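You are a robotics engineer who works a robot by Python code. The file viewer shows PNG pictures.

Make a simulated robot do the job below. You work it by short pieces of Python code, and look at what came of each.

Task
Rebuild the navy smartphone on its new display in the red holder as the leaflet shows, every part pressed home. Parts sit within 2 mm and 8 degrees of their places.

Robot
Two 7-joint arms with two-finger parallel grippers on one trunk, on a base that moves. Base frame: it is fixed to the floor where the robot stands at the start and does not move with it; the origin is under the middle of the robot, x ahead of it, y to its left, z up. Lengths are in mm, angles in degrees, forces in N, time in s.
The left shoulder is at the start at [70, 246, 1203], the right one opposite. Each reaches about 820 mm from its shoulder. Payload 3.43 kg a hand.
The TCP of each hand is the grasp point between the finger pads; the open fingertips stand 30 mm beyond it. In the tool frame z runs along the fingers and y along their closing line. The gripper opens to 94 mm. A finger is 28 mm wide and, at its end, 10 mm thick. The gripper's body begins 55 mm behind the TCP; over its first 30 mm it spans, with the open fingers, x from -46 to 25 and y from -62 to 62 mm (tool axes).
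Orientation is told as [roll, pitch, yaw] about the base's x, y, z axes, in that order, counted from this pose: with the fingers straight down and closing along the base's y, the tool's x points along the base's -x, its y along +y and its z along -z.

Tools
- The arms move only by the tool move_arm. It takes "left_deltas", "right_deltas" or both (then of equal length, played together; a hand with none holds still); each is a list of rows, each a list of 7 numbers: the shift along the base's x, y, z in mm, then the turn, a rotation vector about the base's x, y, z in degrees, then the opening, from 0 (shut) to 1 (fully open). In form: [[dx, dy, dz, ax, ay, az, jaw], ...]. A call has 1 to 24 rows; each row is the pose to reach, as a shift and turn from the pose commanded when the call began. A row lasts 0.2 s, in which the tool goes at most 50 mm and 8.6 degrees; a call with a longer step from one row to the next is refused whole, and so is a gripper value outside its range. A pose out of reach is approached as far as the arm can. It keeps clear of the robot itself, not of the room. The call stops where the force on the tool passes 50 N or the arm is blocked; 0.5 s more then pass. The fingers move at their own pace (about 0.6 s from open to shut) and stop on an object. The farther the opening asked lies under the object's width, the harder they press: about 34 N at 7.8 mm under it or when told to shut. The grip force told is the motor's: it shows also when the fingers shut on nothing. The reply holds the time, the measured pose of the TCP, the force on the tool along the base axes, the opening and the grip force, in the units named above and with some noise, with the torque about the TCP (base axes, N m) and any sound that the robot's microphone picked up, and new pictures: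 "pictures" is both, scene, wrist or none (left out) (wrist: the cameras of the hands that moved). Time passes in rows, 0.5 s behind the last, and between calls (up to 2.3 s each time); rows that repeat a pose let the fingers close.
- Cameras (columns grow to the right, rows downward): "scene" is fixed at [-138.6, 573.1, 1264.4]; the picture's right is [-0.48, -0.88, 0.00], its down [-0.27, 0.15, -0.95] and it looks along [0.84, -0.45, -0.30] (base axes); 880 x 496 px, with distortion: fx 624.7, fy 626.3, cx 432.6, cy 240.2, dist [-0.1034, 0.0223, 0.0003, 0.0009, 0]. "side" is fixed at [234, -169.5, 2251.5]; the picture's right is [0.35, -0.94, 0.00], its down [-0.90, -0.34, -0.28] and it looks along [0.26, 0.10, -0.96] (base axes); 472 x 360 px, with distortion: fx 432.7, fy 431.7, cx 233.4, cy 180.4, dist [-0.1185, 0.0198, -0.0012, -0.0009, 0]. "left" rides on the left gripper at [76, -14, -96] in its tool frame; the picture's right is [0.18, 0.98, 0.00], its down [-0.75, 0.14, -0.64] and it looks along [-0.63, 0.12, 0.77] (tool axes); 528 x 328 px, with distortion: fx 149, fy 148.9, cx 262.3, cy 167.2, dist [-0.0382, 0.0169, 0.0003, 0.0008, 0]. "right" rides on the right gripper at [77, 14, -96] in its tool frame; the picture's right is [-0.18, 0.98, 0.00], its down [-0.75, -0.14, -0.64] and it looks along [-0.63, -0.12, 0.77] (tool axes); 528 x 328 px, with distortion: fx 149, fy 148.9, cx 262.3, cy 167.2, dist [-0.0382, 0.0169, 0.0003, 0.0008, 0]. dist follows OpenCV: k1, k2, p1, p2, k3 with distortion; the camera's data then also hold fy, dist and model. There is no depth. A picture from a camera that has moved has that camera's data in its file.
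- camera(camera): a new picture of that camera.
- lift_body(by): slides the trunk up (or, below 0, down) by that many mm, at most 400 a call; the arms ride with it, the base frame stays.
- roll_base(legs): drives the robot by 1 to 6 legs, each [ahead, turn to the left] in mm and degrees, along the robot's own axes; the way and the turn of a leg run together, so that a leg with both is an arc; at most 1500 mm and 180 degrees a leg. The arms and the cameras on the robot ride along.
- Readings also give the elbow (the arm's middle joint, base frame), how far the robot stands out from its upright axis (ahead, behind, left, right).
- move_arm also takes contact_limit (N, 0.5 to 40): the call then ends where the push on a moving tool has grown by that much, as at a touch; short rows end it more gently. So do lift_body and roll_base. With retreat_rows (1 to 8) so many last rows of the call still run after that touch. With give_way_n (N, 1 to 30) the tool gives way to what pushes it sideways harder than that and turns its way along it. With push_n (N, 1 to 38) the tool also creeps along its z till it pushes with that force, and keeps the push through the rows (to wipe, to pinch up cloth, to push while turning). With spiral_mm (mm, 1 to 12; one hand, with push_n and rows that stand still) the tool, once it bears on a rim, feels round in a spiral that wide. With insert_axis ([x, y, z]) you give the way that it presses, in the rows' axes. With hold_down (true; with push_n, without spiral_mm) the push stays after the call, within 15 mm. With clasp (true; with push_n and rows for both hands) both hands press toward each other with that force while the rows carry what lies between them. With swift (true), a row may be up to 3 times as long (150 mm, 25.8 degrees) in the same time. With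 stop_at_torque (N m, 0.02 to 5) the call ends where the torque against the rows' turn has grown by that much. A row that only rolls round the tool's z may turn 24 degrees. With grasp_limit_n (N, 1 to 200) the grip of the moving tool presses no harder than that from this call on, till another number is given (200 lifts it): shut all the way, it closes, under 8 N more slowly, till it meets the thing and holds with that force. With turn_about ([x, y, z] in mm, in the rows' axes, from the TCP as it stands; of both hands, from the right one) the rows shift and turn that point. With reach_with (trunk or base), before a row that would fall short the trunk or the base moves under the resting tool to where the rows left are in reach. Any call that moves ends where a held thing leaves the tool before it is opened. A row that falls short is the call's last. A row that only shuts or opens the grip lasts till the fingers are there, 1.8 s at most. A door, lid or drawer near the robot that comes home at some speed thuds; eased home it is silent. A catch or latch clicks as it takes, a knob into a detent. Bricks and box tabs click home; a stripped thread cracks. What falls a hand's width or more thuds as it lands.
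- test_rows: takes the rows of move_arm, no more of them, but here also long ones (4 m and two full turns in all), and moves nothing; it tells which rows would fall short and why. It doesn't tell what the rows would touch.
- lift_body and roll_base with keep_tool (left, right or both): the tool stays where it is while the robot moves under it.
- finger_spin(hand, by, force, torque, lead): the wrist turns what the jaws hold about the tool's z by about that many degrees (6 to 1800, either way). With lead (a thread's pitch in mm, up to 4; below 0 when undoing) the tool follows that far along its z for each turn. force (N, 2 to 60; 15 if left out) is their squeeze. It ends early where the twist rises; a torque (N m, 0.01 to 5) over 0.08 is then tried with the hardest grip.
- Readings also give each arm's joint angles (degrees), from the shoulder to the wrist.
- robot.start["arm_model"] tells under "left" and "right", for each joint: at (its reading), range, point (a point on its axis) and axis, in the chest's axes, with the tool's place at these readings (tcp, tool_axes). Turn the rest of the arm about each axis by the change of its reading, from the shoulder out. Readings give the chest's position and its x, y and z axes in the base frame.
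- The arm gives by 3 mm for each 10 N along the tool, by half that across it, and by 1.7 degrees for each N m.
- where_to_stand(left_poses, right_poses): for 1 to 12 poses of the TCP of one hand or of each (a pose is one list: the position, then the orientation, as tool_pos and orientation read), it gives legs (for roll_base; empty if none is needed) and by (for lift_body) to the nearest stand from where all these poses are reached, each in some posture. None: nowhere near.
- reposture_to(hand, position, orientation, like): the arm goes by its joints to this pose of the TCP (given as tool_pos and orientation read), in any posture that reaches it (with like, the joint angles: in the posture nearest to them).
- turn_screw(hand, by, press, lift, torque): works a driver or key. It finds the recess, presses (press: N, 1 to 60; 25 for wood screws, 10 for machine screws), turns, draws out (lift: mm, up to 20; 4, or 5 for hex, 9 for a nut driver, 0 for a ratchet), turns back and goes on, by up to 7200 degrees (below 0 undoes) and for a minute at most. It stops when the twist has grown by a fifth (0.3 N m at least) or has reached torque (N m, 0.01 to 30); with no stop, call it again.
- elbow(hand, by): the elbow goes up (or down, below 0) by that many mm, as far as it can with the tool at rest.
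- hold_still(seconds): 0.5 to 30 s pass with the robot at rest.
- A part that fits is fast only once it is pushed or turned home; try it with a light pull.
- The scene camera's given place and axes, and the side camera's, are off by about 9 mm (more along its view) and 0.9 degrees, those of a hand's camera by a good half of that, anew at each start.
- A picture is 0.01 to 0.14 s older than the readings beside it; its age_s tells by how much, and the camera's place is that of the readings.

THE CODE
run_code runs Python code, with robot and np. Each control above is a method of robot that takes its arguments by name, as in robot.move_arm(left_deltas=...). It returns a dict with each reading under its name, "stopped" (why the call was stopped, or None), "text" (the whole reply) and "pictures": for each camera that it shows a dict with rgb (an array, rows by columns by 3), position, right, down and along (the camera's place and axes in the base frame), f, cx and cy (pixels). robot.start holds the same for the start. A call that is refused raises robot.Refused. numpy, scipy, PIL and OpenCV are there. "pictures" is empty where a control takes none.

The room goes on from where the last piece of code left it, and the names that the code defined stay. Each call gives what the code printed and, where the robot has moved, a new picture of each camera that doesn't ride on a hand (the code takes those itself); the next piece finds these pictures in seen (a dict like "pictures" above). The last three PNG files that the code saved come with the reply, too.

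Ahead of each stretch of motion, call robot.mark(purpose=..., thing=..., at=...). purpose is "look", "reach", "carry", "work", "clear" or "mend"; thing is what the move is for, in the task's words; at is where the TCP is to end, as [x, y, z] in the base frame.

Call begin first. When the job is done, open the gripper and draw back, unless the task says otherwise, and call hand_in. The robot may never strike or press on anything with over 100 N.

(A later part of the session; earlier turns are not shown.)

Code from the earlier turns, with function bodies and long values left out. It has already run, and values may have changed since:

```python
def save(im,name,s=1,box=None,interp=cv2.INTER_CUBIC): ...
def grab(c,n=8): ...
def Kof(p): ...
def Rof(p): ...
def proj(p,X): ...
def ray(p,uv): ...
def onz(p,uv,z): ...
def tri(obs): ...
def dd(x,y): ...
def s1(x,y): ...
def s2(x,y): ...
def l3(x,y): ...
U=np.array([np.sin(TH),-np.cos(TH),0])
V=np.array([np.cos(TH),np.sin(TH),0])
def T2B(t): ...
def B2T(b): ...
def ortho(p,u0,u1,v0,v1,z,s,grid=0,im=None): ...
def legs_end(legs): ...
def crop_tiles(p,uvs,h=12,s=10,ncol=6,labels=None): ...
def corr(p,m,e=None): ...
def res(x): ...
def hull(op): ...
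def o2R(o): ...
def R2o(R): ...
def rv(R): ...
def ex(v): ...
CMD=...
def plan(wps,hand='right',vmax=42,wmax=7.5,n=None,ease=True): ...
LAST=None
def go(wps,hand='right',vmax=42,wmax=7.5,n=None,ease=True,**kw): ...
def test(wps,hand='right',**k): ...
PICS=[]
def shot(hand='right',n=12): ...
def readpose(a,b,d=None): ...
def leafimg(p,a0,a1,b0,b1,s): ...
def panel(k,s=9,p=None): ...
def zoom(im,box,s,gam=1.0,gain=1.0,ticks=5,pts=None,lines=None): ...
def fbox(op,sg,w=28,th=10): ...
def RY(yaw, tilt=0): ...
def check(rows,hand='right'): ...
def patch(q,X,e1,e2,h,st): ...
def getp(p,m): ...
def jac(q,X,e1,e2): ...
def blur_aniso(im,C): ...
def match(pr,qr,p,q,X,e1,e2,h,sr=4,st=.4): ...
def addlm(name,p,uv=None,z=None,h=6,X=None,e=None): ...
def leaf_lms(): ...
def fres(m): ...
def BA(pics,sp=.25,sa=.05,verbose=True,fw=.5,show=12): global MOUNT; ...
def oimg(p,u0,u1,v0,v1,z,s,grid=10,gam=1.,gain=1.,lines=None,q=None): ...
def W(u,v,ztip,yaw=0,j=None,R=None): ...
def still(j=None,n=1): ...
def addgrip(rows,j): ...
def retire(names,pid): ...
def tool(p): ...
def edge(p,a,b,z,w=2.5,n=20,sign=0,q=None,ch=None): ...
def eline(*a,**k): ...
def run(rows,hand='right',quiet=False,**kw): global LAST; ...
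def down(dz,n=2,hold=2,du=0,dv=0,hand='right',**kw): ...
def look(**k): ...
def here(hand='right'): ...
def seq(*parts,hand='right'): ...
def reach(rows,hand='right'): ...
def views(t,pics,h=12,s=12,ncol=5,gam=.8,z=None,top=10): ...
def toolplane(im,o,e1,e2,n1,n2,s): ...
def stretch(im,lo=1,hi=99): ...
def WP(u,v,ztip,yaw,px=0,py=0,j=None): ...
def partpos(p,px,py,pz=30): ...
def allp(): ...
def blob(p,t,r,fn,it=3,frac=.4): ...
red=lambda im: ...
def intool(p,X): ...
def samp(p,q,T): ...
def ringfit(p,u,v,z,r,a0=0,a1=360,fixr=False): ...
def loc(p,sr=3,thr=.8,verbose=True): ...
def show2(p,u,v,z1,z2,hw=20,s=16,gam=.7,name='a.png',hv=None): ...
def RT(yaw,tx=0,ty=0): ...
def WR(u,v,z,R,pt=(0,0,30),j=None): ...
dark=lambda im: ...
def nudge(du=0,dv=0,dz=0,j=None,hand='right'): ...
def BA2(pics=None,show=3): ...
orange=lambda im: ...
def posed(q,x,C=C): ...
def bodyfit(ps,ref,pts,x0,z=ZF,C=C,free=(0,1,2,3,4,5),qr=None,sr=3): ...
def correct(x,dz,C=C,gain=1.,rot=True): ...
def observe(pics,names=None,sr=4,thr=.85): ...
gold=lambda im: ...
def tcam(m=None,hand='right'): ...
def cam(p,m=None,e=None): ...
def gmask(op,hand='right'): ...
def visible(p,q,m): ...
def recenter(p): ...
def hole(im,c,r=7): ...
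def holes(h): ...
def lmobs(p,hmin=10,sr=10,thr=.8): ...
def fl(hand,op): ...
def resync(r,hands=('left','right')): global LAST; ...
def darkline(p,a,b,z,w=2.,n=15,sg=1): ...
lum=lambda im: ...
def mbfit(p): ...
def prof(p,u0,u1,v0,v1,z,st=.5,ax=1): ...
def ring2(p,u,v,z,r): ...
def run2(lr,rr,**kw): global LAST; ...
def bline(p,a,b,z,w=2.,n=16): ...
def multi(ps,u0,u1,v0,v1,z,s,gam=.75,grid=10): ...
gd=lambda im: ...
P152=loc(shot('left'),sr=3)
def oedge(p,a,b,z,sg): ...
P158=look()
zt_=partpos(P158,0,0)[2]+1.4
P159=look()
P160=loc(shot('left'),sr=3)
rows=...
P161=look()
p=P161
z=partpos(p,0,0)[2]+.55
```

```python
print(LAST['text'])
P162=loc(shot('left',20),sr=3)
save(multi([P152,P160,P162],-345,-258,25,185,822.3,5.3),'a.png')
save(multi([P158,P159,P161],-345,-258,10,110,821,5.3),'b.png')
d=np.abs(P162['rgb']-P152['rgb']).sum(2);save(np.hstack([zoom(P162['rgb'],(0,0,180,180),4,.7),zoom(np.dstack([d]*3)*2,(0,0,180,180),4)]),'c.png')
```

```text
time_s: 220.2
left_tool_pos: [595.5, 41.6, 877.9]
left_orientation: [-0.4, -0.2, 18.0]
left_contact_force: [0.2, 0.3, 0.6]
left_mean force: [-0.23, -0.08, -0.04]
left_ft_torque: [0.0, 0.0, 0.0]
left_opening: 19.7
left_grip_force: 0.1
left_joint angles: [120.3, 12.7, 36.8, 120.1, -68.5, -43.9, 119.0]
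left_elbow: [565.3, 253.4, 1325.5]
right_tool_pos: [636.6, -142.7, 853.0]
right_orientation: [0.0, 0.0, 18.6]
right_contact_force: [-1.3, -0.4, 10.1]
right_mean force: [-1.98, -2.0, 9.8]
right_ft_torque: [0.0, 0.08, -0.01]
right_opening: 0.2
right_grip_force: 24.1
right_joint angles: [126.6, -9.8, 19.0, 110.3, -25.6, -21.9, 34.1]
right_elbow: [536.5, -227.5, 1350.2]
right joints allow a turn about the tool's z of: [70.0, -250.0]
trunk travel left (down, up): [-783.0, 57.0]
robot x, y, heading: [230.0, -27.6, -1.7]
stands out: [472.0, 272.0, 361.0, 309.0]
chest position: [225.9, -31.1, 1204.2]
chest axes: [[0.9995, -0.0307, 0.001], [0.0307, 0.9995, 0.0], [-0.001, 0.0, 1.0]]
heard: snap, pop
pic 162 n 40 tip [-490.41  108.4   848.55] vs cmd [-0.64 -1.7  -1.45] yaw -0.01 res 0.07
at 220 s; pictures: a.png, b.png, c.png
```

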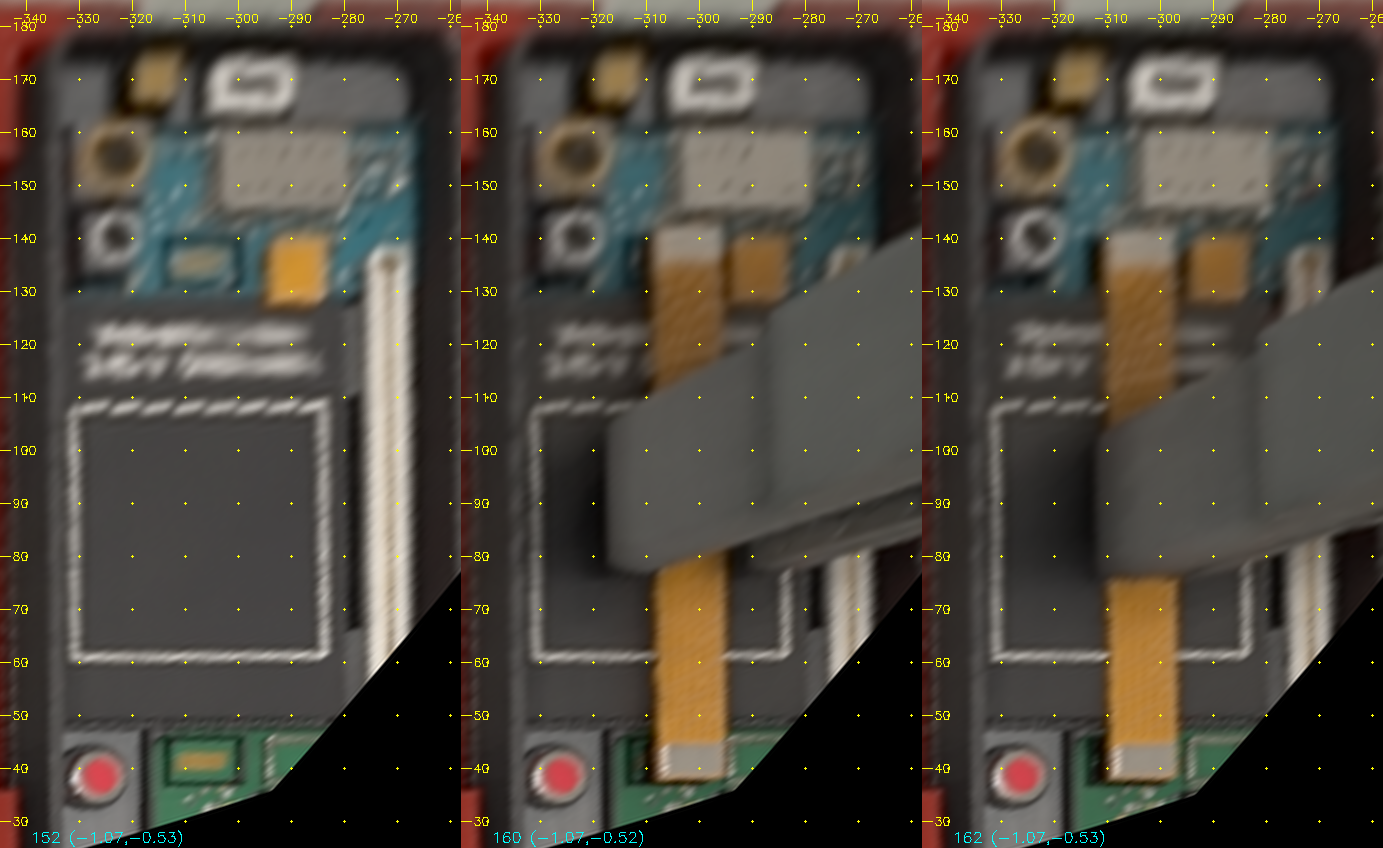

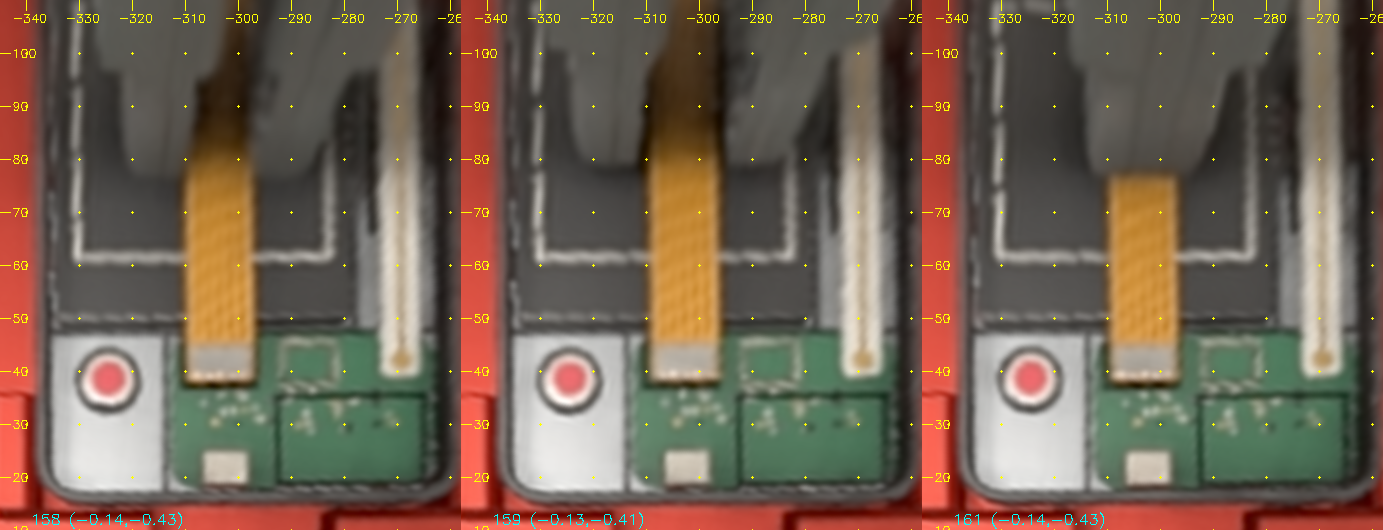

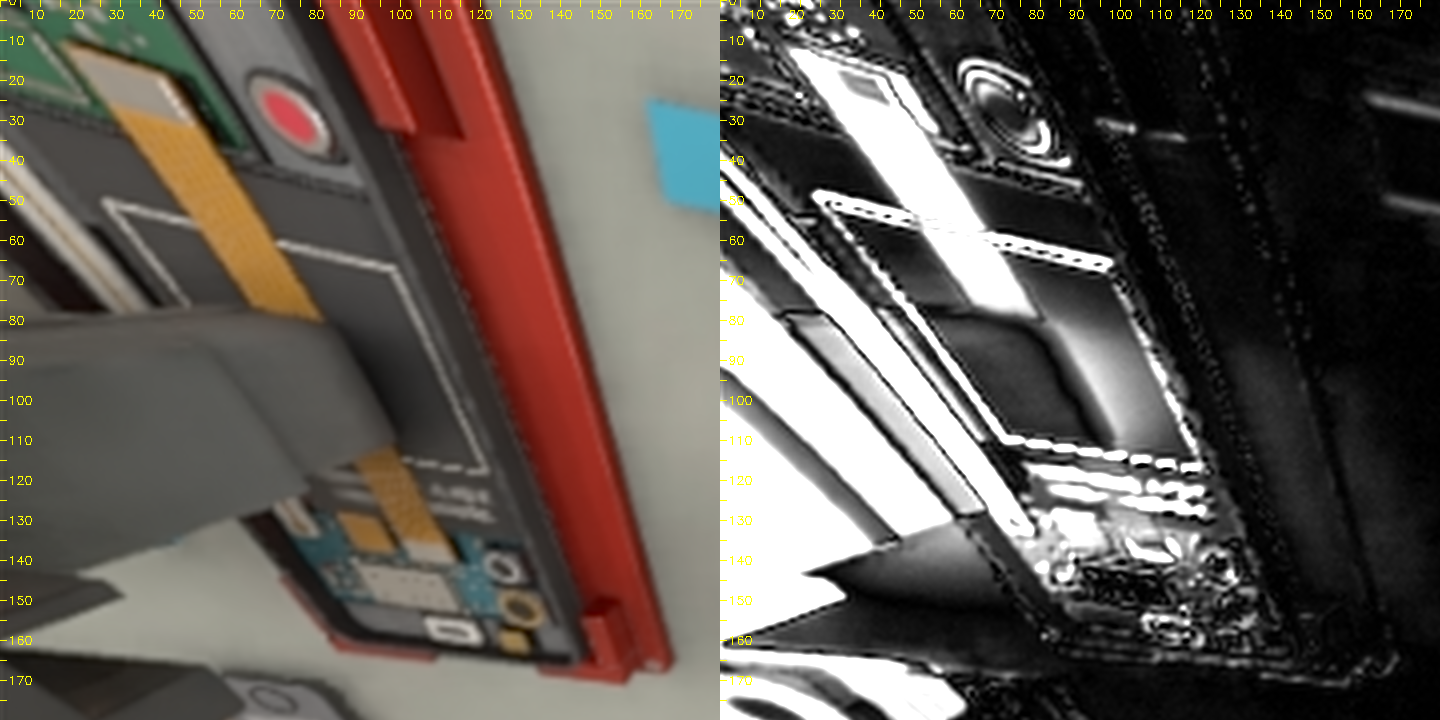

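```python
run(seq(([nudge(0,0,9,0)],dict(n=2))))
P163=look();P164=loc(shot('left',20),sr=3)
def flexh(pr,pl):
    for z in(823,824):
        for p in(pr,pl): print(z,p['id'],oedge(p,(-297.5,48),(-297.5,68),z,-1),oedge(p,(-308,44.2),(-300,44.2),z,-1),oedge(p,(-298,116),(-298,126),z,-1) if p is pl else '')
flexh(P163,P164)
for p in(P152,P164): print(p['id'],bline(p,(-330.7,62),(-330.8,74),822.3),bline(p,(-330.9,92),(-331,104),822.3),bline(p,(-283.4,62),(-283.5,76),822.3),darkline(p,(-270,62),(-270,74),820.9)[0])
save(multi([P160,P162,P164],-345,-258,25,185,822.3,5.3),'a.png')
```

```text
t221.1 tip [-304.1    89.43  829.  ] err [0.66 0.15 1.2 ] rot [0.09 0.03 0.25] F [-0.06 -0.82  0.  ] Tq [ 0.07  0.02 -0.02] op 0.2 gf 23.9 stop None []
pic 163 n 17 tip [-304.71   88.69  828.24] vs cmd [ 0.01 -0.6   0.44] yaw 0.61 res 0.08
pic 164 n 39 tip [-490.25  108.93  848.7 ] vs cmd [-0.48 -1.16 -1.31] yaw -0.00 res 0.06
823 163 (array([-297.5,   58. ]), np.float64(0.77), np.float64(0.06)) (array([-304.  ,   44.44]), np.float64(0.96), np.float64(0.03)) 
823 164 (array([-297.68,   58.  ]), np.float64(0.33), np.float64(0.11)) (array([-304.  ,   44.53]), np.float64(0.84), np.float64(0.04)) (array([-298.26,  121.  ]), np.float64(0.31), np.float64(0.07))
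824 163 (array([-297.68,   58.  ]), np.float64(0.74), np.float64(0.06)) (array([-304.  ,   44.13]), np.float64(0.9), np.float64(0.03)) 
824 164 (array([-298.77,   58.  ]), np.float64(0.25), np.float64(0.09)) (array([-304.  ,   44.43]), np.float64(1.74), np.float64(0.08)) (array([-299.25,  121.  ]), np.float64(0.39), np.float64(0.06))
152 (array([-330.89,   68.  ]), np.float64(0.19)) (array([-331.01,   98.  ]), np.float64(1.46)) (array([-283.79,   69.  ]), np.float64(0.16)) [-269.5   68. ]
164 (array([-330.86,   68.  ]), np.float64(0.51)) (array([-331.01,   98.  ]), np.float64(1.46)) (array([-283.71,   69.  ]), np.float64(-0.11)) [-269.7   68. ]
at 221 s; pictures: scene, side, a.png
```

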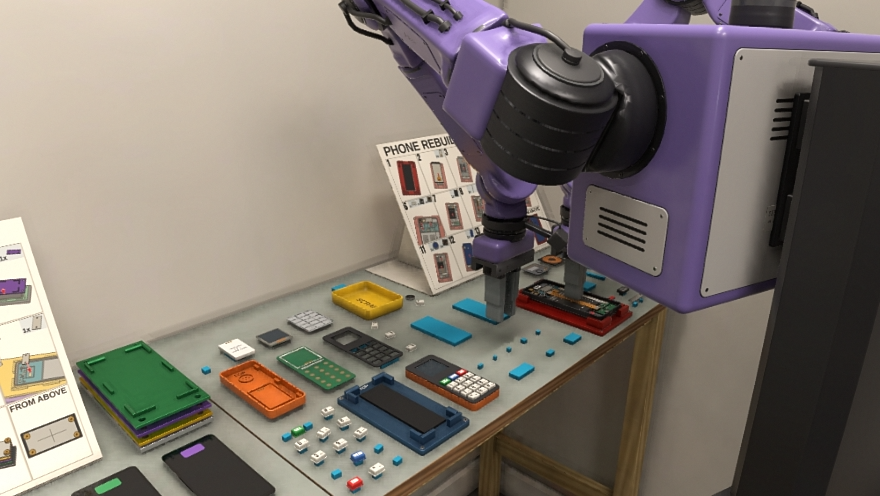

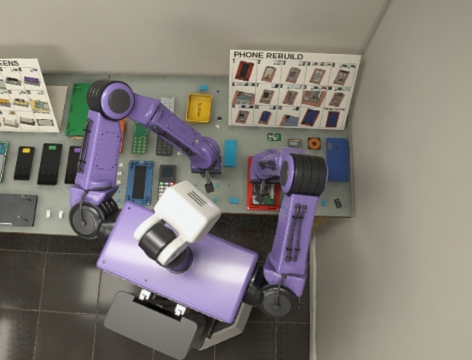

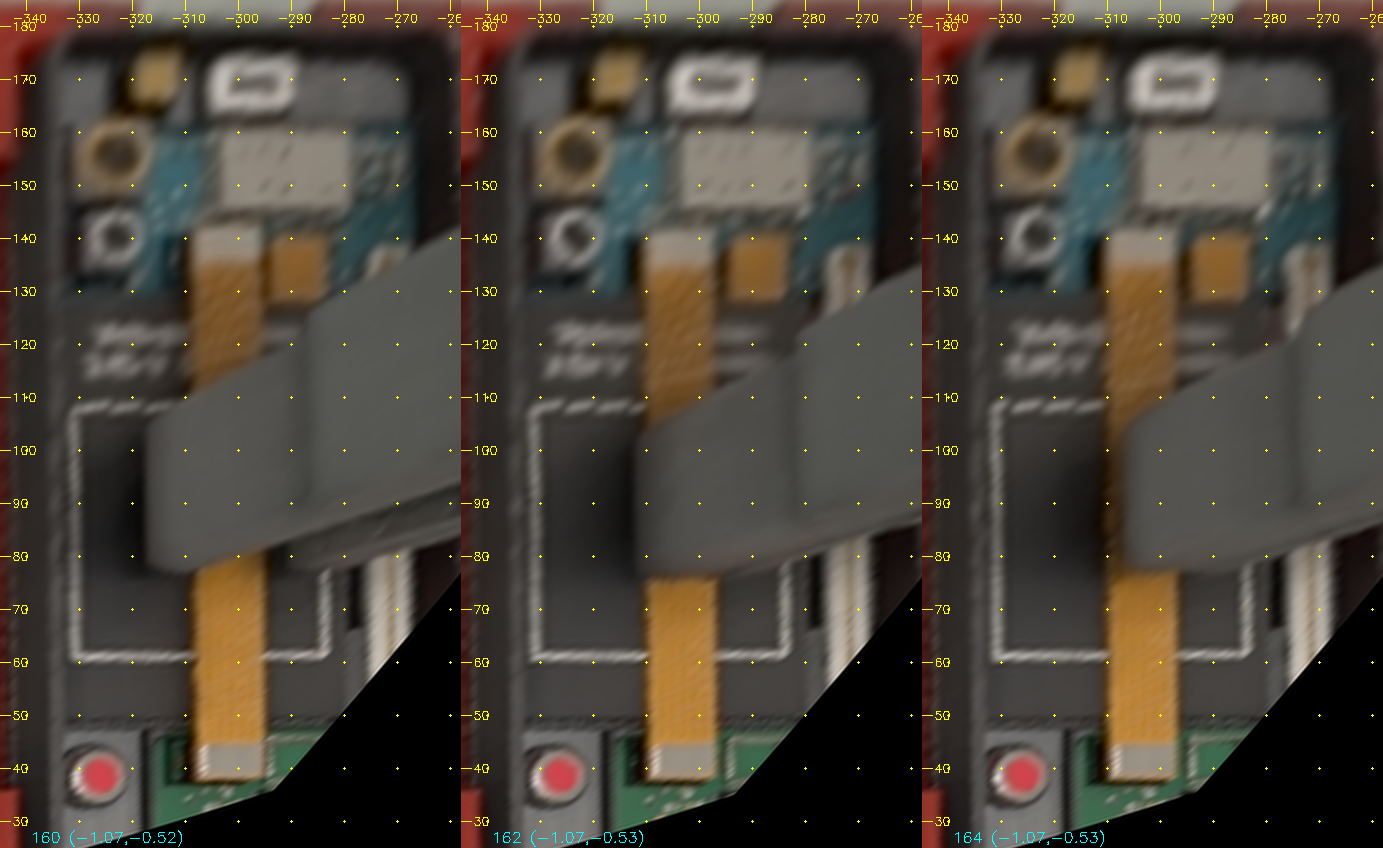

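```python
robot.mark(purpose='work',thing='flex cable',at=[float(x) for x in T2B([-304.1,89,852])])
rows=seq(([nudge(.5,0,-2,16)],dict(n=2)),([nudge(.5,0,-6.8,16)],dict(n=1)),('hold',2))
run(rows);Pa=look();print(Pa['op'])
p=Pa;print(oedge(p,(-310,48),(-310,68),822.9,1),oedge(p,(-298,48),(-298,68),822.9,-1))
```

```text
t222.1 tip [-303.34   89.82  821.8 ] err [0.91 0.54 0.8 ] rot [0.09 0.03 0.25] F [-0.55 -0.27  1.21] Tq [-0.01  0.04 -0.01] op 16.2 gf 0.0 stop None []
pic 165 n 15 tip [-304.41   89.66  821.94] vs cmd [-0.18  0.4   0.94] yaw 0.58 res 0.05
16.2
(array([-309.92,   58.  ]), np.float64(0.29), np.float64(0.04)) (array([-297.51,   58.  ]), np.float64(0.83), np.float64(0.07))
at 222 s; pictures: scene, side
```

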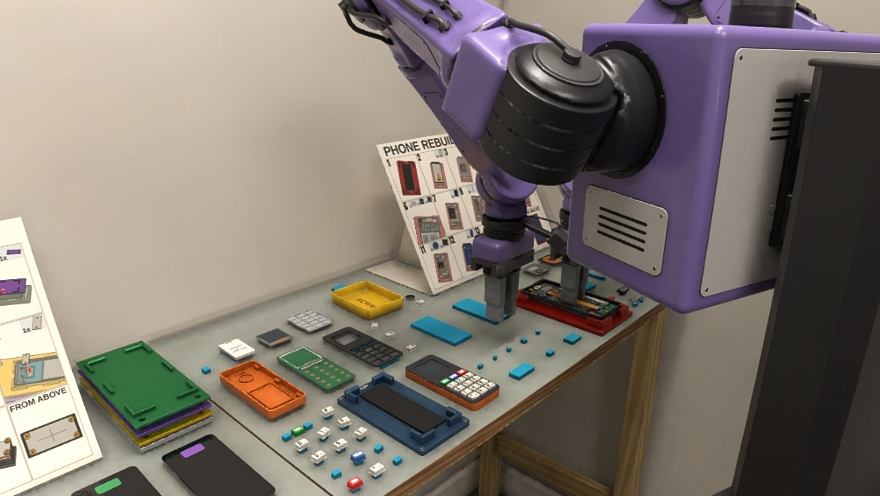

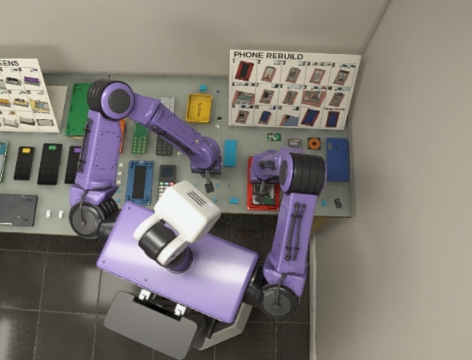

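```python
run(seq(([nudge(.3,0,0)],dict(n=1)),('grip',7),([nudge(.3,0,2.0,7)],dict(n=2)),('hold',3)),grasp_limit_n=5)
P166=look();P167=loc(shot('left',20),sr=3)
flexh(P166,P167)
for p in(P164,P167): print(p['id'],bline(p,(-330.7,62),(-330.8,74),822.3),bline(p,(-330.9,92),(-331,104),822.3),bline(p,(-283.4,62),(-283.5,76),822.3),darkline(p,(-270,62),(-270,74),820.9)[0])
save(multi([P164,P167],-345,-258,25,185,822.3,6),'a.png')
```

```text
t223.8 tip [-304.19   88.51  823.4 ] err [-0.23 -0.77  0.4 ] rot [0.09 0.03 0.25] F [ 0.01  0.12 -0.1 ] Tq [-0.02 -0.    0.02] op 11.6 gf 5.6 stop None []
pic 166 n 16 tip [-303.92   89.32  822.77] vs cmd [ 0.01  0.02 -0.23] yaw 0.57 res 0.09
pic 167 n 39 tip [-490.18  109.28  848.39] vs cmd [-0.4  -0.8  -1.62] yaw -0.00 res 0.05
823 166 (array([-297.07,   58.  ]), np.float64(0.92), np.float64(0.06)) (array([-304.  ,   44.47]), np.float64(-0.01), np.float64(0.03)) 
823 167 (array([-296.6,   58. ]), np.float64(1.23), np.float64(0.09)) (array([-304.  ,   44.39]), np.float64(2.51), np.float64(0.1)) (array([-297.85,  121.  ]), np.float64(0.59), np.float64(0.1))
824 166 (array([-297.25,   58.  ]), np.float64(0.93), np.float64(0.06)) (array([-304.  ,   44.14]), np.float64(0.21), np.float64(0.03)) 
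824 167 (array([-297.71,   58.  ]), np.float64(1.17), np.float64(0.09)) (array([-304.  ,   44.31]), np.float64(1.23), np.float64(0.06)) (array([-298.94,  121.  ]), np.float64(1.35), np.float64(0.1))
164 (array([-330.86,   68.  ]), np.float64(0.51)) (array([-331.01,   98.  ]), np.float64(1.46)) (array([-283.71,   69.  ]), np.float64(-0.11)) [-269.7   68. ]
167 (array([-330.92,   68.  ]), np.float64(0.83)) (array([-331.05,   98.  ]), np.float64(0.83)) (array([-283.81,   69.  ]), np.float64(-0.11)) [-268.65   68.  ]
at 224 s; pictures: scene, side, a.png
```

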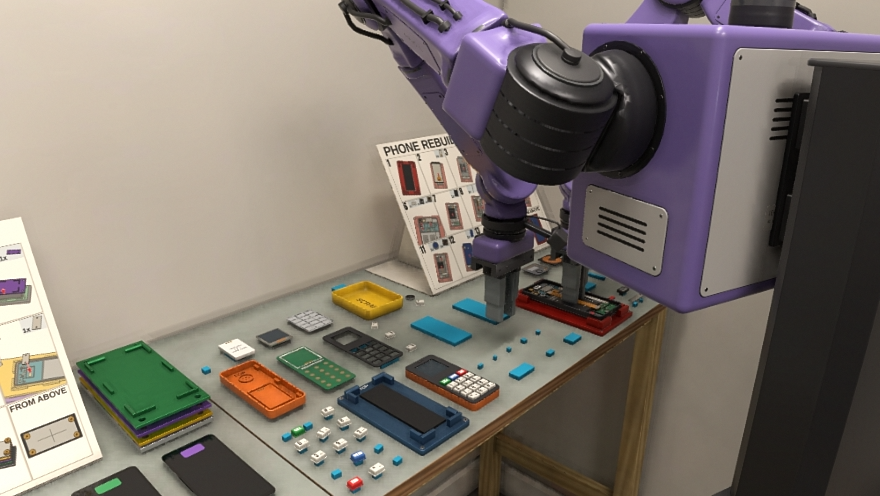

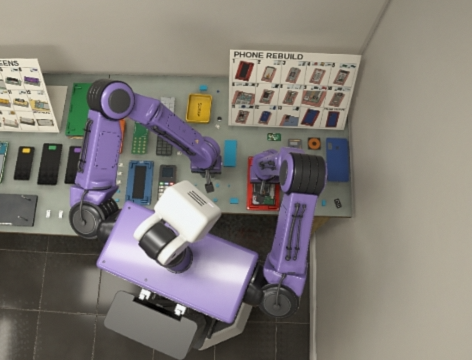

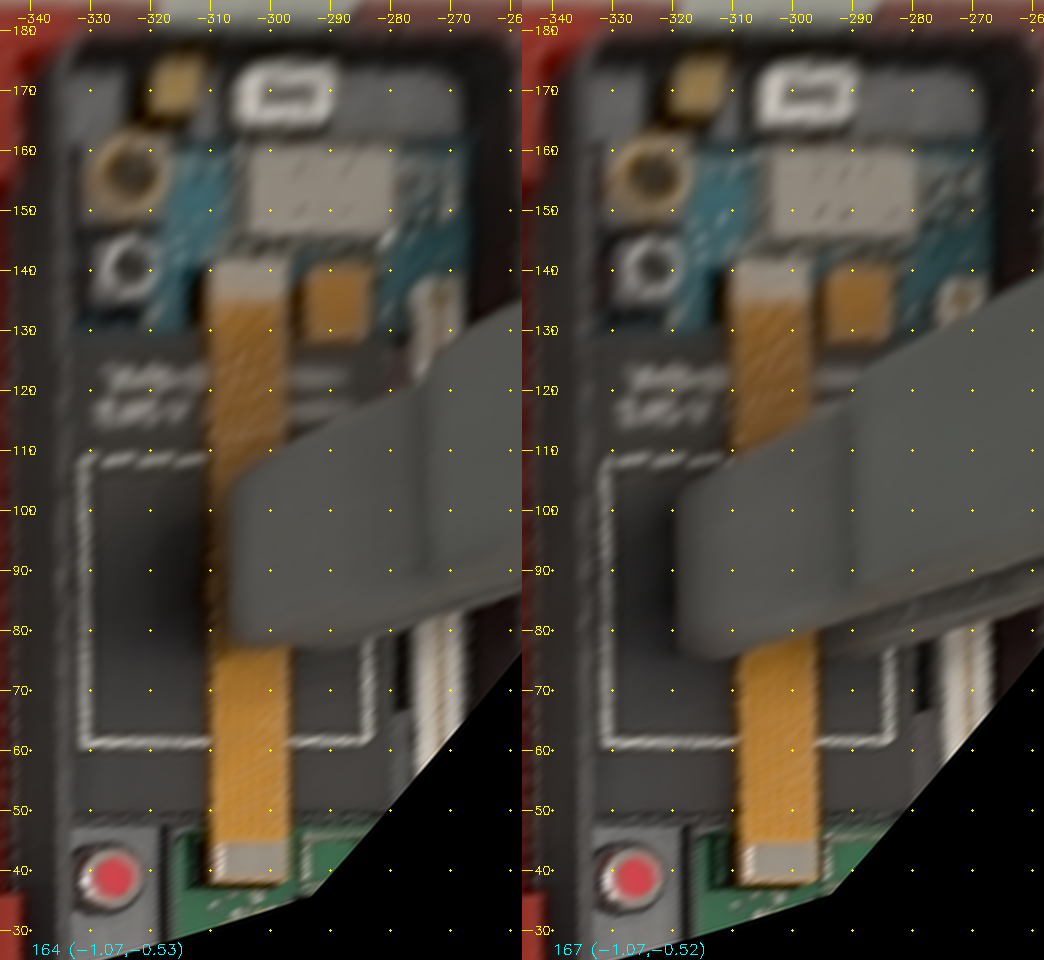

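```python
def shifts(ref,p,pts,h=4):
    qr=cam(ref);q=cam(p);out=[]
    for n,(u,v,z) in pts.items():
        m=match(ref,qr,p,q,T2B([u,v,z]),U,V,h,2.4,.2)
        d=B2T(q['position'])-[u,v,z]
        out.append('%s:%s%s'%(n,np.round(m[2],2) if m else '-','(%.2f)'%m[1] if m else ''))
    print(ref['id'],p['id'],' '.join(out))
PT={'mot':(-325,38,820.8),'subL':(-310,33,818.7),'subC':(-301,32,818.9),'usb':(-302.5,21,822),'subF':(-286.6,41,819.4),'subP':(-291,35,819.4),'subR':(-266,35,819.4),'subBR':(-266,20,819.4),'coaxN':(-269.6,41.7,821),'flexN':(-303.5,42,823),'battL':(-330,61,822.3),'battR':(-283,61,822.3),'flexF':(-304.5,137,823),'coaxF':(-270.2,135.7,821),'tab':(-288.5,139,822.5),'camS':(-325.7,138,824.8),'shd':(-301,148,821.3),'ear':(-296,170,821)}
for a,b in((P152,P164),(P164,P167),(P152,P160)): shifts(a,b,PT)
for a,b in((P165 if 'P165' in globals() else PICS[165],P166),(P159,PICS[165]),(P159,P161)): shifts(a,b,PT)
save(multi([PICS[165],P166],-340,-258,10,80,821,8),'a.png');save(multi([P164,P167],-340,-258,20,90,821,8),'b.png')
```

```text
152 164 mot:[-0.01  0.14](0.99) subL:- subC:- usb:- subF:- subP:- subR:- subBR:- coaxN:- flexN:- battL:[0.   0.23](0.99) battR:[0.06 0.32](0.99) flexF:- coaxF:[-0.47  0.22](0.88) tab:[-0.21 -0.07](0.95) camS:[-0.24  0.29](0.98) shd:[-0.36  0.32](0.97) ear:[0.01 0.24](0.98)
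164 167 mot:[-0.09 -0.05](0.99) subL:- subC:- usb:- subF:- subP:- subR:- subBR:- coaxN:- flexN:- battL:[0.03 0.02](0.98) battR:[-0.05 -0.1 ](0.99) flexF:[-0.15 -0.12](0.99) coaxF:[0.49 0.46](0.65) tab:[-0.21 -0.18](0.98) camS:[ 0.13 -0.11](0.99) shd:[ 0.14 -0.22](0.98) ear:[-0.05  0.03](0.99)
152 160 mot:[ 0.01 -0.04](0.99) subL:- subC:- usb:- subF:- subP:- subR:- subBR:- coaxN:- flexN:[-0.67 -0.49](0.39) battL:[0.14 0.1 ](0.99) battR:[0.1  0.09](0.99) flexF:- coaxF:[-0.26  0.51](0.39) tab:[-0.21 -0.26](0.96) camS:[-0.04  0.03](0.98) shd:[-0.01  0.3 ](0.96) ear:[0.02 0.09](0.99)
165 166 mot:[0.13 0.04](0.99) subL:[ 0.22 -0.1 ](0.89) subC:[ 0.13 -0.11](0.99) usb:[ 0.05 -0.14](1.00) subF:[ 0.15 -0.04](0.98) subP:[ 0.05 -0.16](0.97) subR:[ 0.03 -0.03](0.97) subBR:[-0.04 -0.12](0.98) coaxN:[0.64 0.1 ](0.98) flexN:- battL:[ 0.17 -0.1 ](0.93) battR:[ 0.05 -0.11](0.98) flexF:- coaxF:- tab:- camS:- shd:- ear:-
159 165 mot:[-0.18  0.26](0.99) subL:[-0.09 -0.04](0.96) subC:[-0.17 -0.  ](0.99) usb:[ 0.01 -0.09](0.99) subF:[-0.11  0.07](0.95) subP:[-0.06  0.09](0.95) subR:[-0.27  0.1 ](0.97) subBR:[0.04 0.07](0.85) coaxN:[-0.4   0.03](0.98) flexN:[-1.05 -0.1 ](0.95) battL:[-0.13  0.14](0.99) battR:[-0.08  0.33](0.96) flexF:- coaxF:- tab:- camS:- shd:- ear:-
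159 161 mot:[-0.01  0.23](0.99) subL:[-0.1   0.04](0.95) subC:[-0.1 -0.1](0.99) usb:[-0.02 -0.16](0.99) subF:[-0.13 -0.09](0.97) subP:[-0.03 -0.05](0.98) subR:[-0.19  0.08](0.96) subBR:- coaxN:[-0.2   0.02](0.99) flexN:[-0.7  -0.14](0.97) battL:[-0.16  0.14](0.97) battR:[-0.13  0.07](0.98) flexF:- coaxF:- tab:- camS:- shd:- ear:-
at 224 s; pictures: a.png, b.png
```

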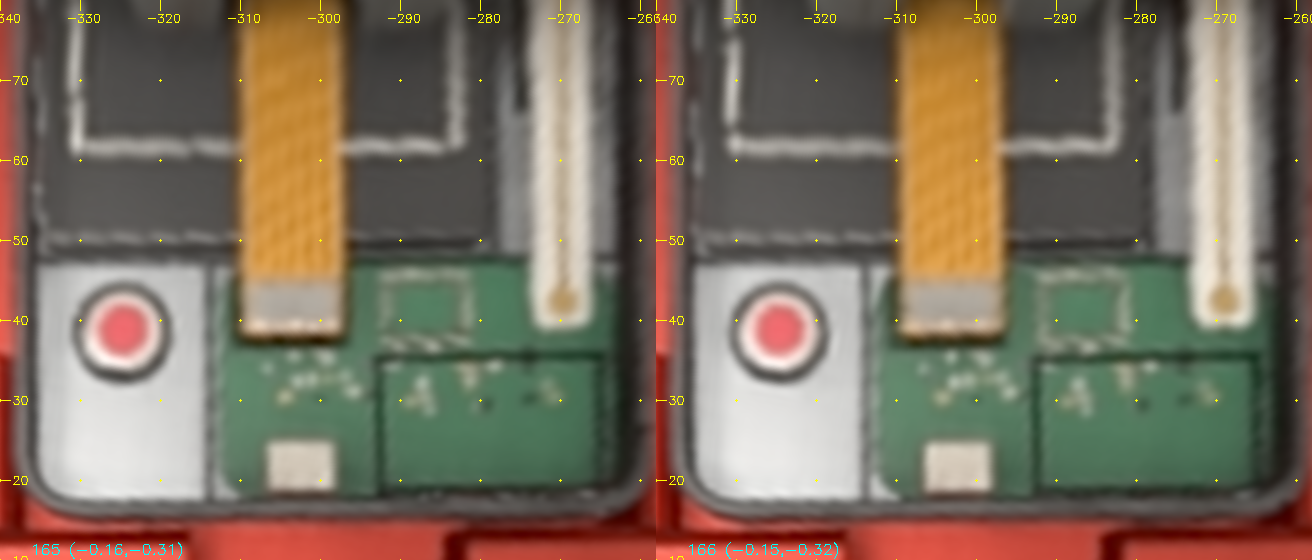

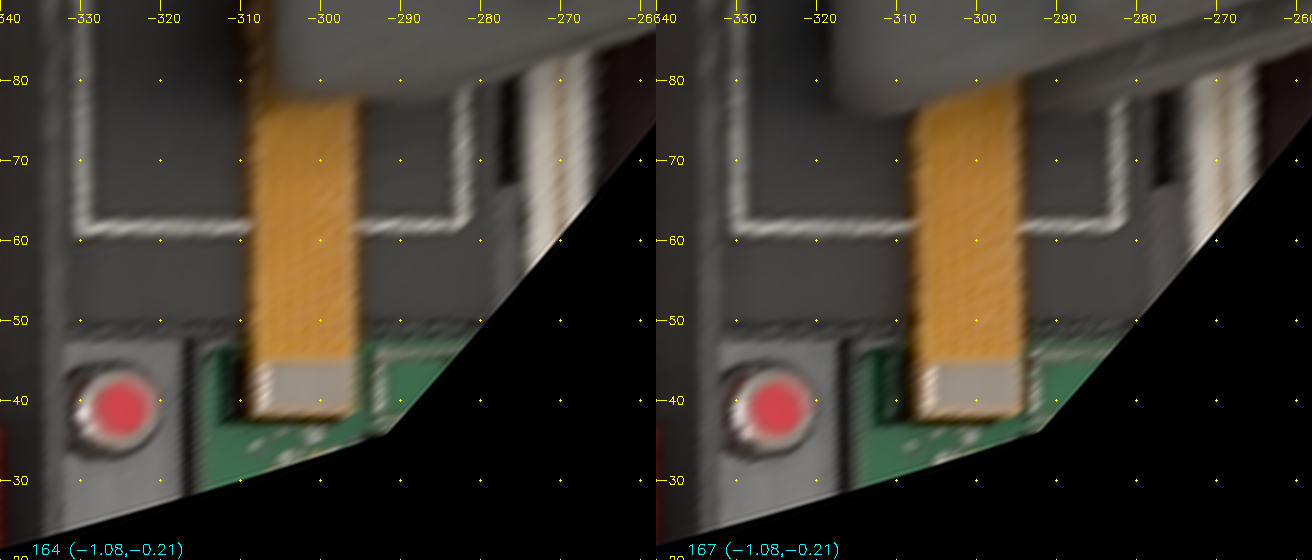

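```python
robot.mark(purpose='mend',thing='main board',at=[float(x) for x in T2B([-304.1,89,854])])
run(seq(([nudge(0,0,1.5,7)],dict(n=2)),('hold',3)))
P168=look();P169=loc(shot('left',20),sr=3)
PT2=dict(PT);PT2.update({'camB':(-325.7,153.6,824.7),'mbR':(-272,153,820),'mbM':(-313,146,819),'fc':(-315.7,169.5,822),'battT':(-324,116,822.3)})
for k in('subL','subC','usb','subF','subP','subR','subBR','coaxN','flexN'): PT2.pop(k)
shifts(P164,P169,PT2);shifts(P167,P169,PT2);shifts(PICS[165],P168,PT)
flexh(P168,P169)
for p in(P164,P169): print(p['id'],darkline(p,(-269,62),(-269,74),820.9,3)[0])
save(multi([P164,P169],-345,-258,25,185,822.3,6),'a.png')
```

```text
t225.1 tip [-304.41   89.43  824.8 ] err [-0.46  0.15  0.3 ] rot [0.09 0.03 0.25] F [ 0.13  0.   -0.1 ] Tq [-0.02  0.02  0.  ] op 7.8 gf 0.0 stop stopped in row 5 (right hand): the held thing left the tool; the commanded pose is now the measured one ['stopped in row 5 (right hand): the held thing left the tool; the commanded pose is now the measured one']
pic 168 n 17 tip [-303.81   89.58  824.38] vs cmd [ 0.59  0.14 -0.42] yaw 0.59 res 0.08
pic 169 n 39 tip [-490.22  109.25  848.31] vs cmd [-0.44 -0.82 -1.69] yaw -0.00 res 0.06
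164 169 mot:[-0.07 -0.04](0.99) battL:[-0.02  0.02](0.99) battR:[-0.1  -0.09](0.99) flexF:- coaxF:[0.28 0.26](0.66) tab:[-0.19 -0.14](0.99) camS:[-0.01 -0.4 ](0.97) shd:[-0.1  -0.28](0.98) ear:[0.05 0.06](0.99) camB:[-0.14 -0.39](1.00) mbR:[-0.11 -0.25](0.77) mbM:[-0.03 -0.04](0.98) fc:[ 0.07 -0.13](1.00) battT:[-0.24  0.  ](0.99)
167 169 mot:[0.01 0.01](0.99) battL:[-0.04 -0.01](1.00) battR:[-0.06 -0.  ](0.99) flexF:- coaxF:[-0.13 -0.44](0.96) tab:[-0.03  0.03](0.99) camS:[-0.15 -0.29](0.98) shd:[-0.21 -0.05](0.99) ear:[0.1  0.03](0.99) camB:[-0.08 -0.04](1.00) mbR:[-0.18 -0.15](0.90) mbM:[-0.08 -0.14](0.98) fc:[-0.03 -0.07](0.99) battT:[0.12 0.02](1.00)
165 168 mot:[ 0.09 -0.01](0.98) subL:[ 0.08 -0.14](0.89) subC:[ 0.12 -0.16](0.99) usb:[ 0.01 -0.1 ](0.99) subF:[-0.03 -0.14](0.96) subP:[ 0.06 -0.19](0.99) subR:[ 0.09 -0.13](0.98) subBR:[ 0.2  -0.11](0.97) coaxN:[ 0.3 -0.2](0.98) flexN:- battL:[ 0.1  -0.01](0.94) battR:[ 0.1  -0.08](0.98) flexF:- coaxF:- tab:- camS:- shd:- ear:-
823 168 (array([-297.23,   58.  ]), np.float64(1.0), np.float64(0.05)) (array([-304.  ,   44.13]), np.float64(1.1), np.float64(0.03)) 
823 169 (array([-297.54,   58.  ]), np.float64(0.39), np.float64(0.08)) (array([-304.  ,   44.26]), np.float64(0.76), np.float64(0.06)) (array([-298.26,  121.  ]), np.float64(0.15), np.float64(0.09))
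824 168 (array([-297.4,   58. ]), np.float64(0.96), np.float64(0.05)) (array([-304.  ,   43.83]), np.float64(1.11), np.float64(0.03)) 
824 169 (array([-298.65,   58.  ]), np.float64(0.34), np.float64(0.09)) (array([-304.  ,   44.17]), np.float64(1.28), np.float64(0.08)) (array([-299.26,  121.  ]), np.float64(0.68), np.float64(0.07))
164 [-266.   68.]
169 [-266.   68.]
at 225 s; pictures: scene, side, a.png
```

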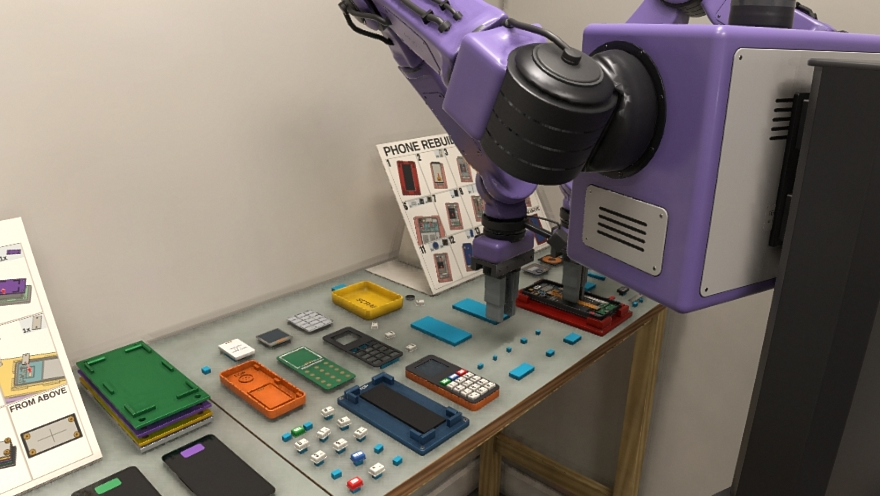

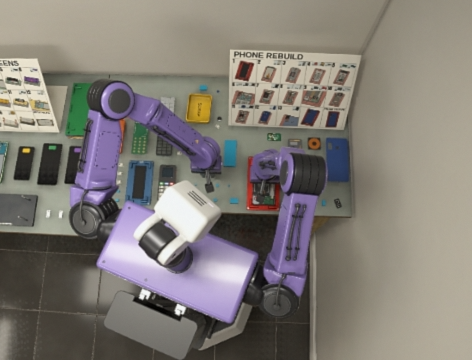

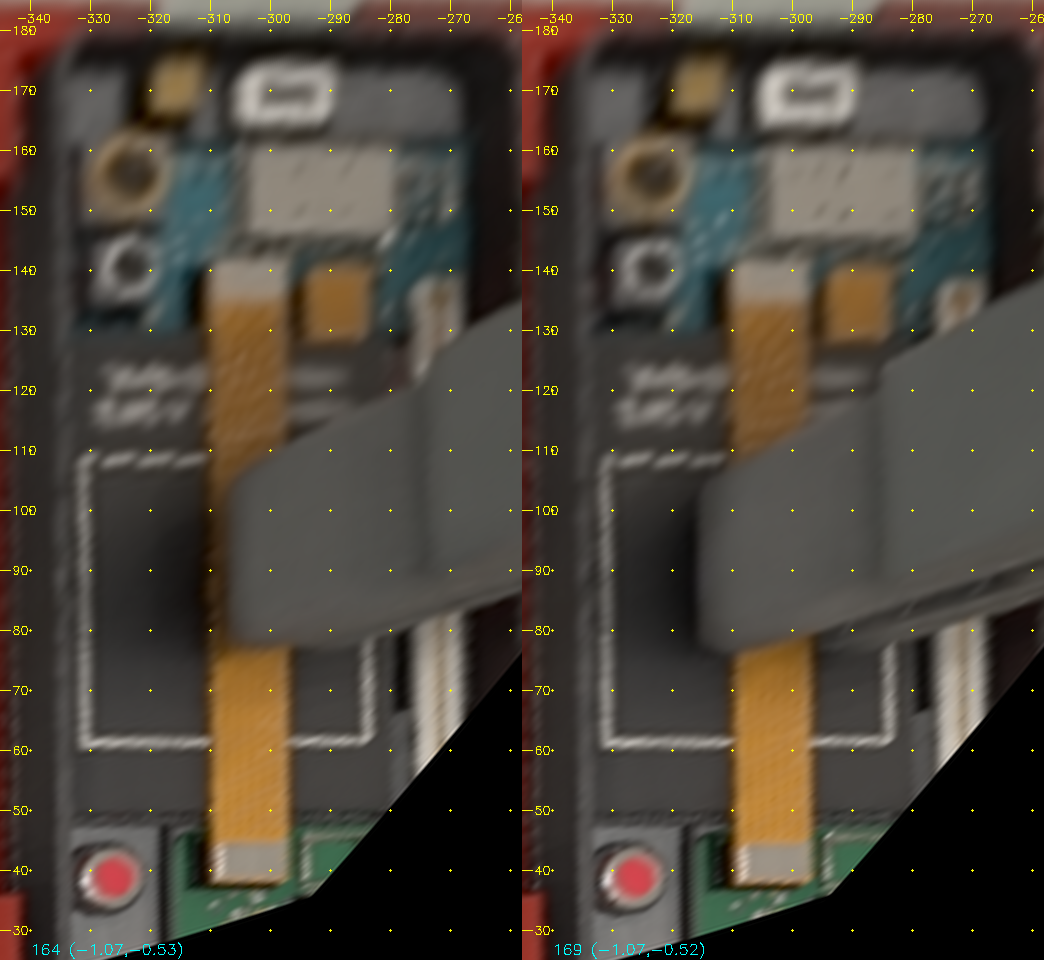

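```python
t_=partpos(P168,0,0);CMD['right']['R']=RY(.35);CMD['right']['p']=T2B([t_[0]-.2,t_[1]-.1,t_[2]+30])
robot.mark(purpose='mend',thing='main board',at=[float(x) for x in T2B([-291,157,851])])
ptn=(11.5,0,30);Rm=RT(.35,4,0)
rows=seq(([W(-303.8,92,831,.35,4)],dict(n=1)),([W(-293,150,832,.35,0),WR(-291,145.8,827,Rm,ptn,0)],dict(n=3)),([WR(-291,145.8,820.2,Rm,ptn,0)],dict(n=2)),('hold',2))
run(rows,grasp_limit_n=200);Pa=look();print(partpos(Pa,*ptn))
```

```text
t226.8 tip [-290.88  157.55  822.98] err [0.14 0.22 1.97] rot [-0.06 -0.13  0.04] F [ 0.73 -0.74  2.14] Tq [-0.02 -0.06  0.02] op 0.0 gf 26.8 stop None []
pic 170 n 6 tip [-291.06  157.71  821.87] vs cmd [-0.04  0.38  0.86] yaw 0.45 res 0.06
[-290.97  146.24  821.04]
at 227 s; pictures: scene, side
```

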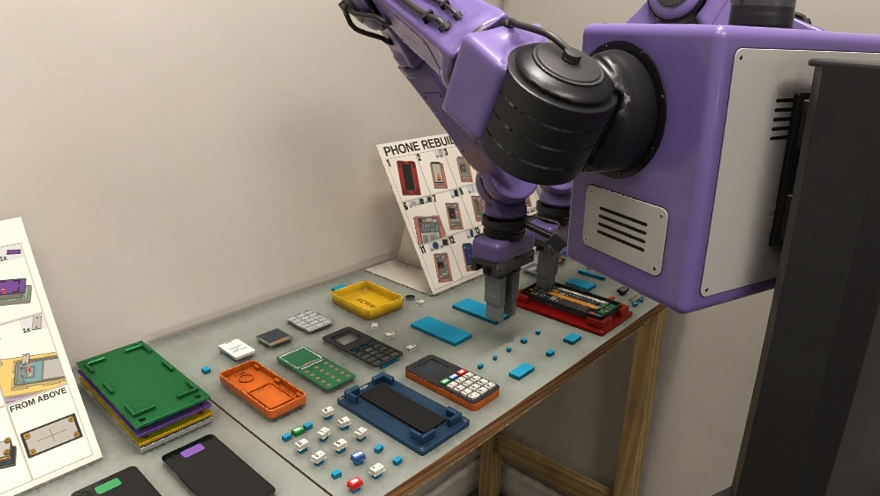

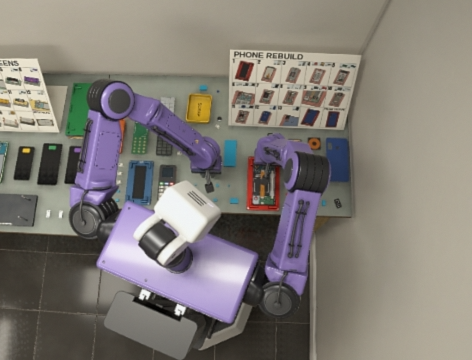

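```python
down(4.0,n=3,hold=2,du=-.15,dv=-.2);Pa=look();print(partpos(Pa,*ptn))
```

```text
t227.9 tip [-291.65  157.34  821.38] err [-0.53  0.17  4.37] rot [-0.13 -0.25  0.04] F [ 1.62  0.19 11.67] Tq [-0.09 -0.03  0.05] op 0.0 gf 26.3 stop None []
pic 171 n 6 tip [-291.14  157.78  821.33] vs cmd [-0.02  0.59  4.32] yaw 0.46 res 0.07
[-291.05  146.32  820.49]
at 228 s; pictures: scene, side
```

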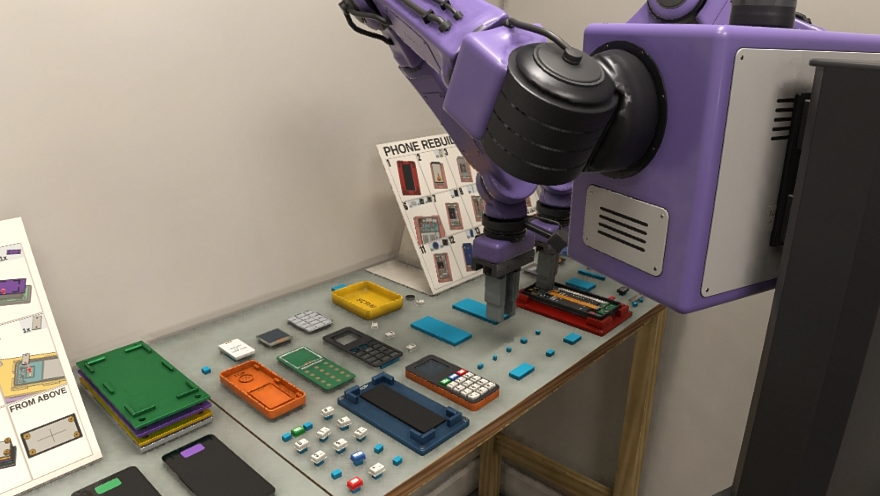

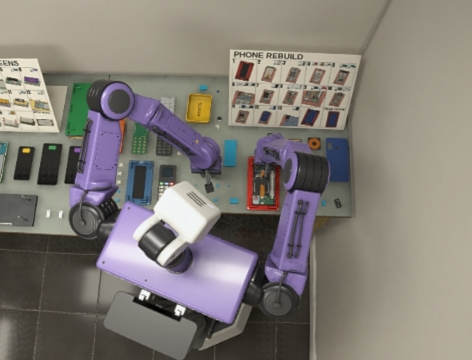

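```python
P172=loc(shot('left',20),sr=3)
def sh(ref,p,pt,h=4):
    m=match(ref,cam(ref),p,cam(p),T2B(pt),U,V,h,2.4,.2);return m[2] if m and m[1]>.85 else np.array([np.nan]*2)
np.set_printoptions(precision=2,suppress=True,linewidth=200)
print('right camera: coax near end, flex near end, sub-board, relative to motor+battery+usb')
for i in(149,155,157,158,159,161,163,165,166,168):
    p=PICS[i];ref=PICS[159]
    fr=np.nanmean([sh(ref,p,x) for x in[(-325,38,820.8),(-330,61,822.3),(-283,61,822.3),(-314,47.5,819.5),(-263,47.8,821)]],0)
    sb=np.nanmean([sh(ref,p,x) for x in[(-301,32,818.9),(-302.5,21,822),(-286.6,41,819.4),(-291,35,819.4),(-266,35,819.4)]],0)
    print(i,'frame',fr,'sub',sb-fr,'coaxN',sh(ref,p,(-269.6,41.7,821))-fr,'coaxN-sub',sh(ref,p,(-269.6,41.7,821))-sb)
print('left camera')
for i in(127,138,142,144,147,150,152,156,160,162,164,167,169,172):
    p=PICS[i];ref=PICS[152]
    fr=np.nanmean([sh(ref,p,x,5) for x in[(-315.7,169.5,822),(-296,170,821),(-325,38,820.8),(-330,108,822.3)]],0)
    print(i,'frame',fr,'camS',sh(ref,p,(-325.7,138,824.8),5)-fr,'camB',sh(ref,p,(-325.7,153.6,824.7),6)-fr,'shd',sh(ref,p,(-300,157,821.3))-fr,'shdR',sh(ref,p,(-281,157,821.3))-fr,'tab',sh(ref,p,(-286,139,822.5))-fr)
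```

```text
pic 172 n 38 tip [-490.54  108.47  848.59] vs cmd [-0.78 -1.63 -1.41] yaw -0.00 res 0.06
right camera: coax near end, flex near end, sub-board, relative to motor+battery+usb
149 frame [-0.25 -0.16] sub [-0.28 -0.02] coaxN [-0.1  -0.21] coaxN-sub [ 0.18 -0.19]
155 frame [-0.14 -0.01] sub [ 0.1  -0.05] coaxN [ 0.13 -0.06] coaxN-sub [ 0.03 -0.01]
157 frame [-0.02 -0.1 ] sub [-0.05  0.04] coaxN [ 0.06 -0.  ] coaxN-sub [ 0.11 -0.04]
158 frame [-0.21 -0.04] sub [ 0.12 -0.03] coaxN [ 0.15 -0.07] coaxN-sub [ 0.02 -0.04]
159 frame [-0.  0.] sub [-0. -0.] coaxN [-0.   -0.01] coaxN-sub [-0. -0.]
161 frame [-0.11  0.13] sub [ 0.02 -0.19] coaxN [-0.09 -0.11] coaxN-sub [-0.11  0.08]
163 frame [-0.18  0.1 ] sub [-0.   -0.13] coaxN [-0.15 -0.07] coaxN-sub [-0.15  0.06]
165 frame [-0.2   0.19] sub [ 0.08 -0.16] coaxN [-0.2  -0.16] coaxN-sub [-0.28 -0.  ]
166 frame [-0.04  0.13] sub [-0.02 -0.18] coaxN [0.23 0.04] coaxN-sub [0.25 0.22]
168 frame [-0.09  0.18] sub [-0.04 -0.3 ] coaxN [-0.05 -0.34] coaxN-sub [-0.01 -0.05]
left camera
127 frame [-0.11 -0.11] camS [-0.1  -0.08] camB [-0.35 -0.19] shd [-0.71  0.06] shdR [ 0.17 -0.1 ] tab [nan nan]
138 frame [ 0.   -0.02] camS [ 0.06 -0.03] camB [ 0.   -0.04] shd [-0.01 -0.05] shdR [ 0.03 -0.06] tab [ 0.08 -0.02]
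142 frame [ 0.05 -0.01] camS [ 0.03 -0.04] camB [-0.01 -0.04] shd [-0.26  0.13] shdR [ 0.24 -0.18] tab [-0.08 -0.03]
144 frame [-0.16 -0.01] camS [ 0.11 -0.07] camB [ 0.08 -0.02] shd [0.   0.04] shdR [ 0.18 -0.15] tab [ 0.04 -0.06]
147 frame [-0.01 -0.02] camS [ 0.06 -0.01] camB [-0.03 -0.02] shd [-0.05 -0.01] shdR [ 0.14 -0.12] tab [-0.04 -0.1 ]
150 frame [-0.11 -0.07] camS [0.12 0.1 ] camB [0.09 0.01] shd [-0.21 -0.01] shdR [ 0.33 -0.25] tab [ 0.18 -0.  ]
152 frame [-0. -0.] camS [0.01 0.  ] camB [0. 0.] shd [ 0. -0.] shdR [0.01 0.01] tab [0. 0.]
156 frame [-0.01  0.  ] camS [-0.02 -0.03] camB [-0.14 -0.  ] shd [-0.36 -0.01] shdR [ 0.22 -0.07] tab [ 0.81 -0.4 ]
160 frame [0.07 0.08] camS [-0.08 -0.02] camB [-0.12  0.02] shd [-0.5  -0.02] shdR [ 0.19 -0.05] tab [-0.21 -0.36]
162 frame [-0.15  0.14] camS [-0.04 -0.06] camB [-0.06  0.11] shd [-0.67 -0.1 ] shdR [ 0.6  -0.34] tab [-0.08 -0.27]
164 frame [-0.01  0.21] camS [-0.22  0.06] camB [-0.2   0.14] shd [-0.42 -0.2 ] shdR [ 0.17 -0.1 ] tab [-0.22 -0.42]
167 frame [0.02 0.16] camS [-0.1   0.02] camB [-0.31 -0.15] shd [-0.54 -0.25] shdR [-0.02 -0.47] tab [-0.15 -0.38]
169 frame [0.05 0.19] camS [-0.26 -0.22] camB [-0.42 -0.22] shd [-0.76 -0.22] shdR [ 0.13 -0.22] tab [-0.34 -0.4 ]
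172 frame [-0.21  0.23] camS [-0.53 -0.45] camB [-0.81 -0.59] shd [nan nan] shdR [nan nan] tab [ 0.28 -0.15]
at 228 s; pictures: none, as the robot has not moved
```

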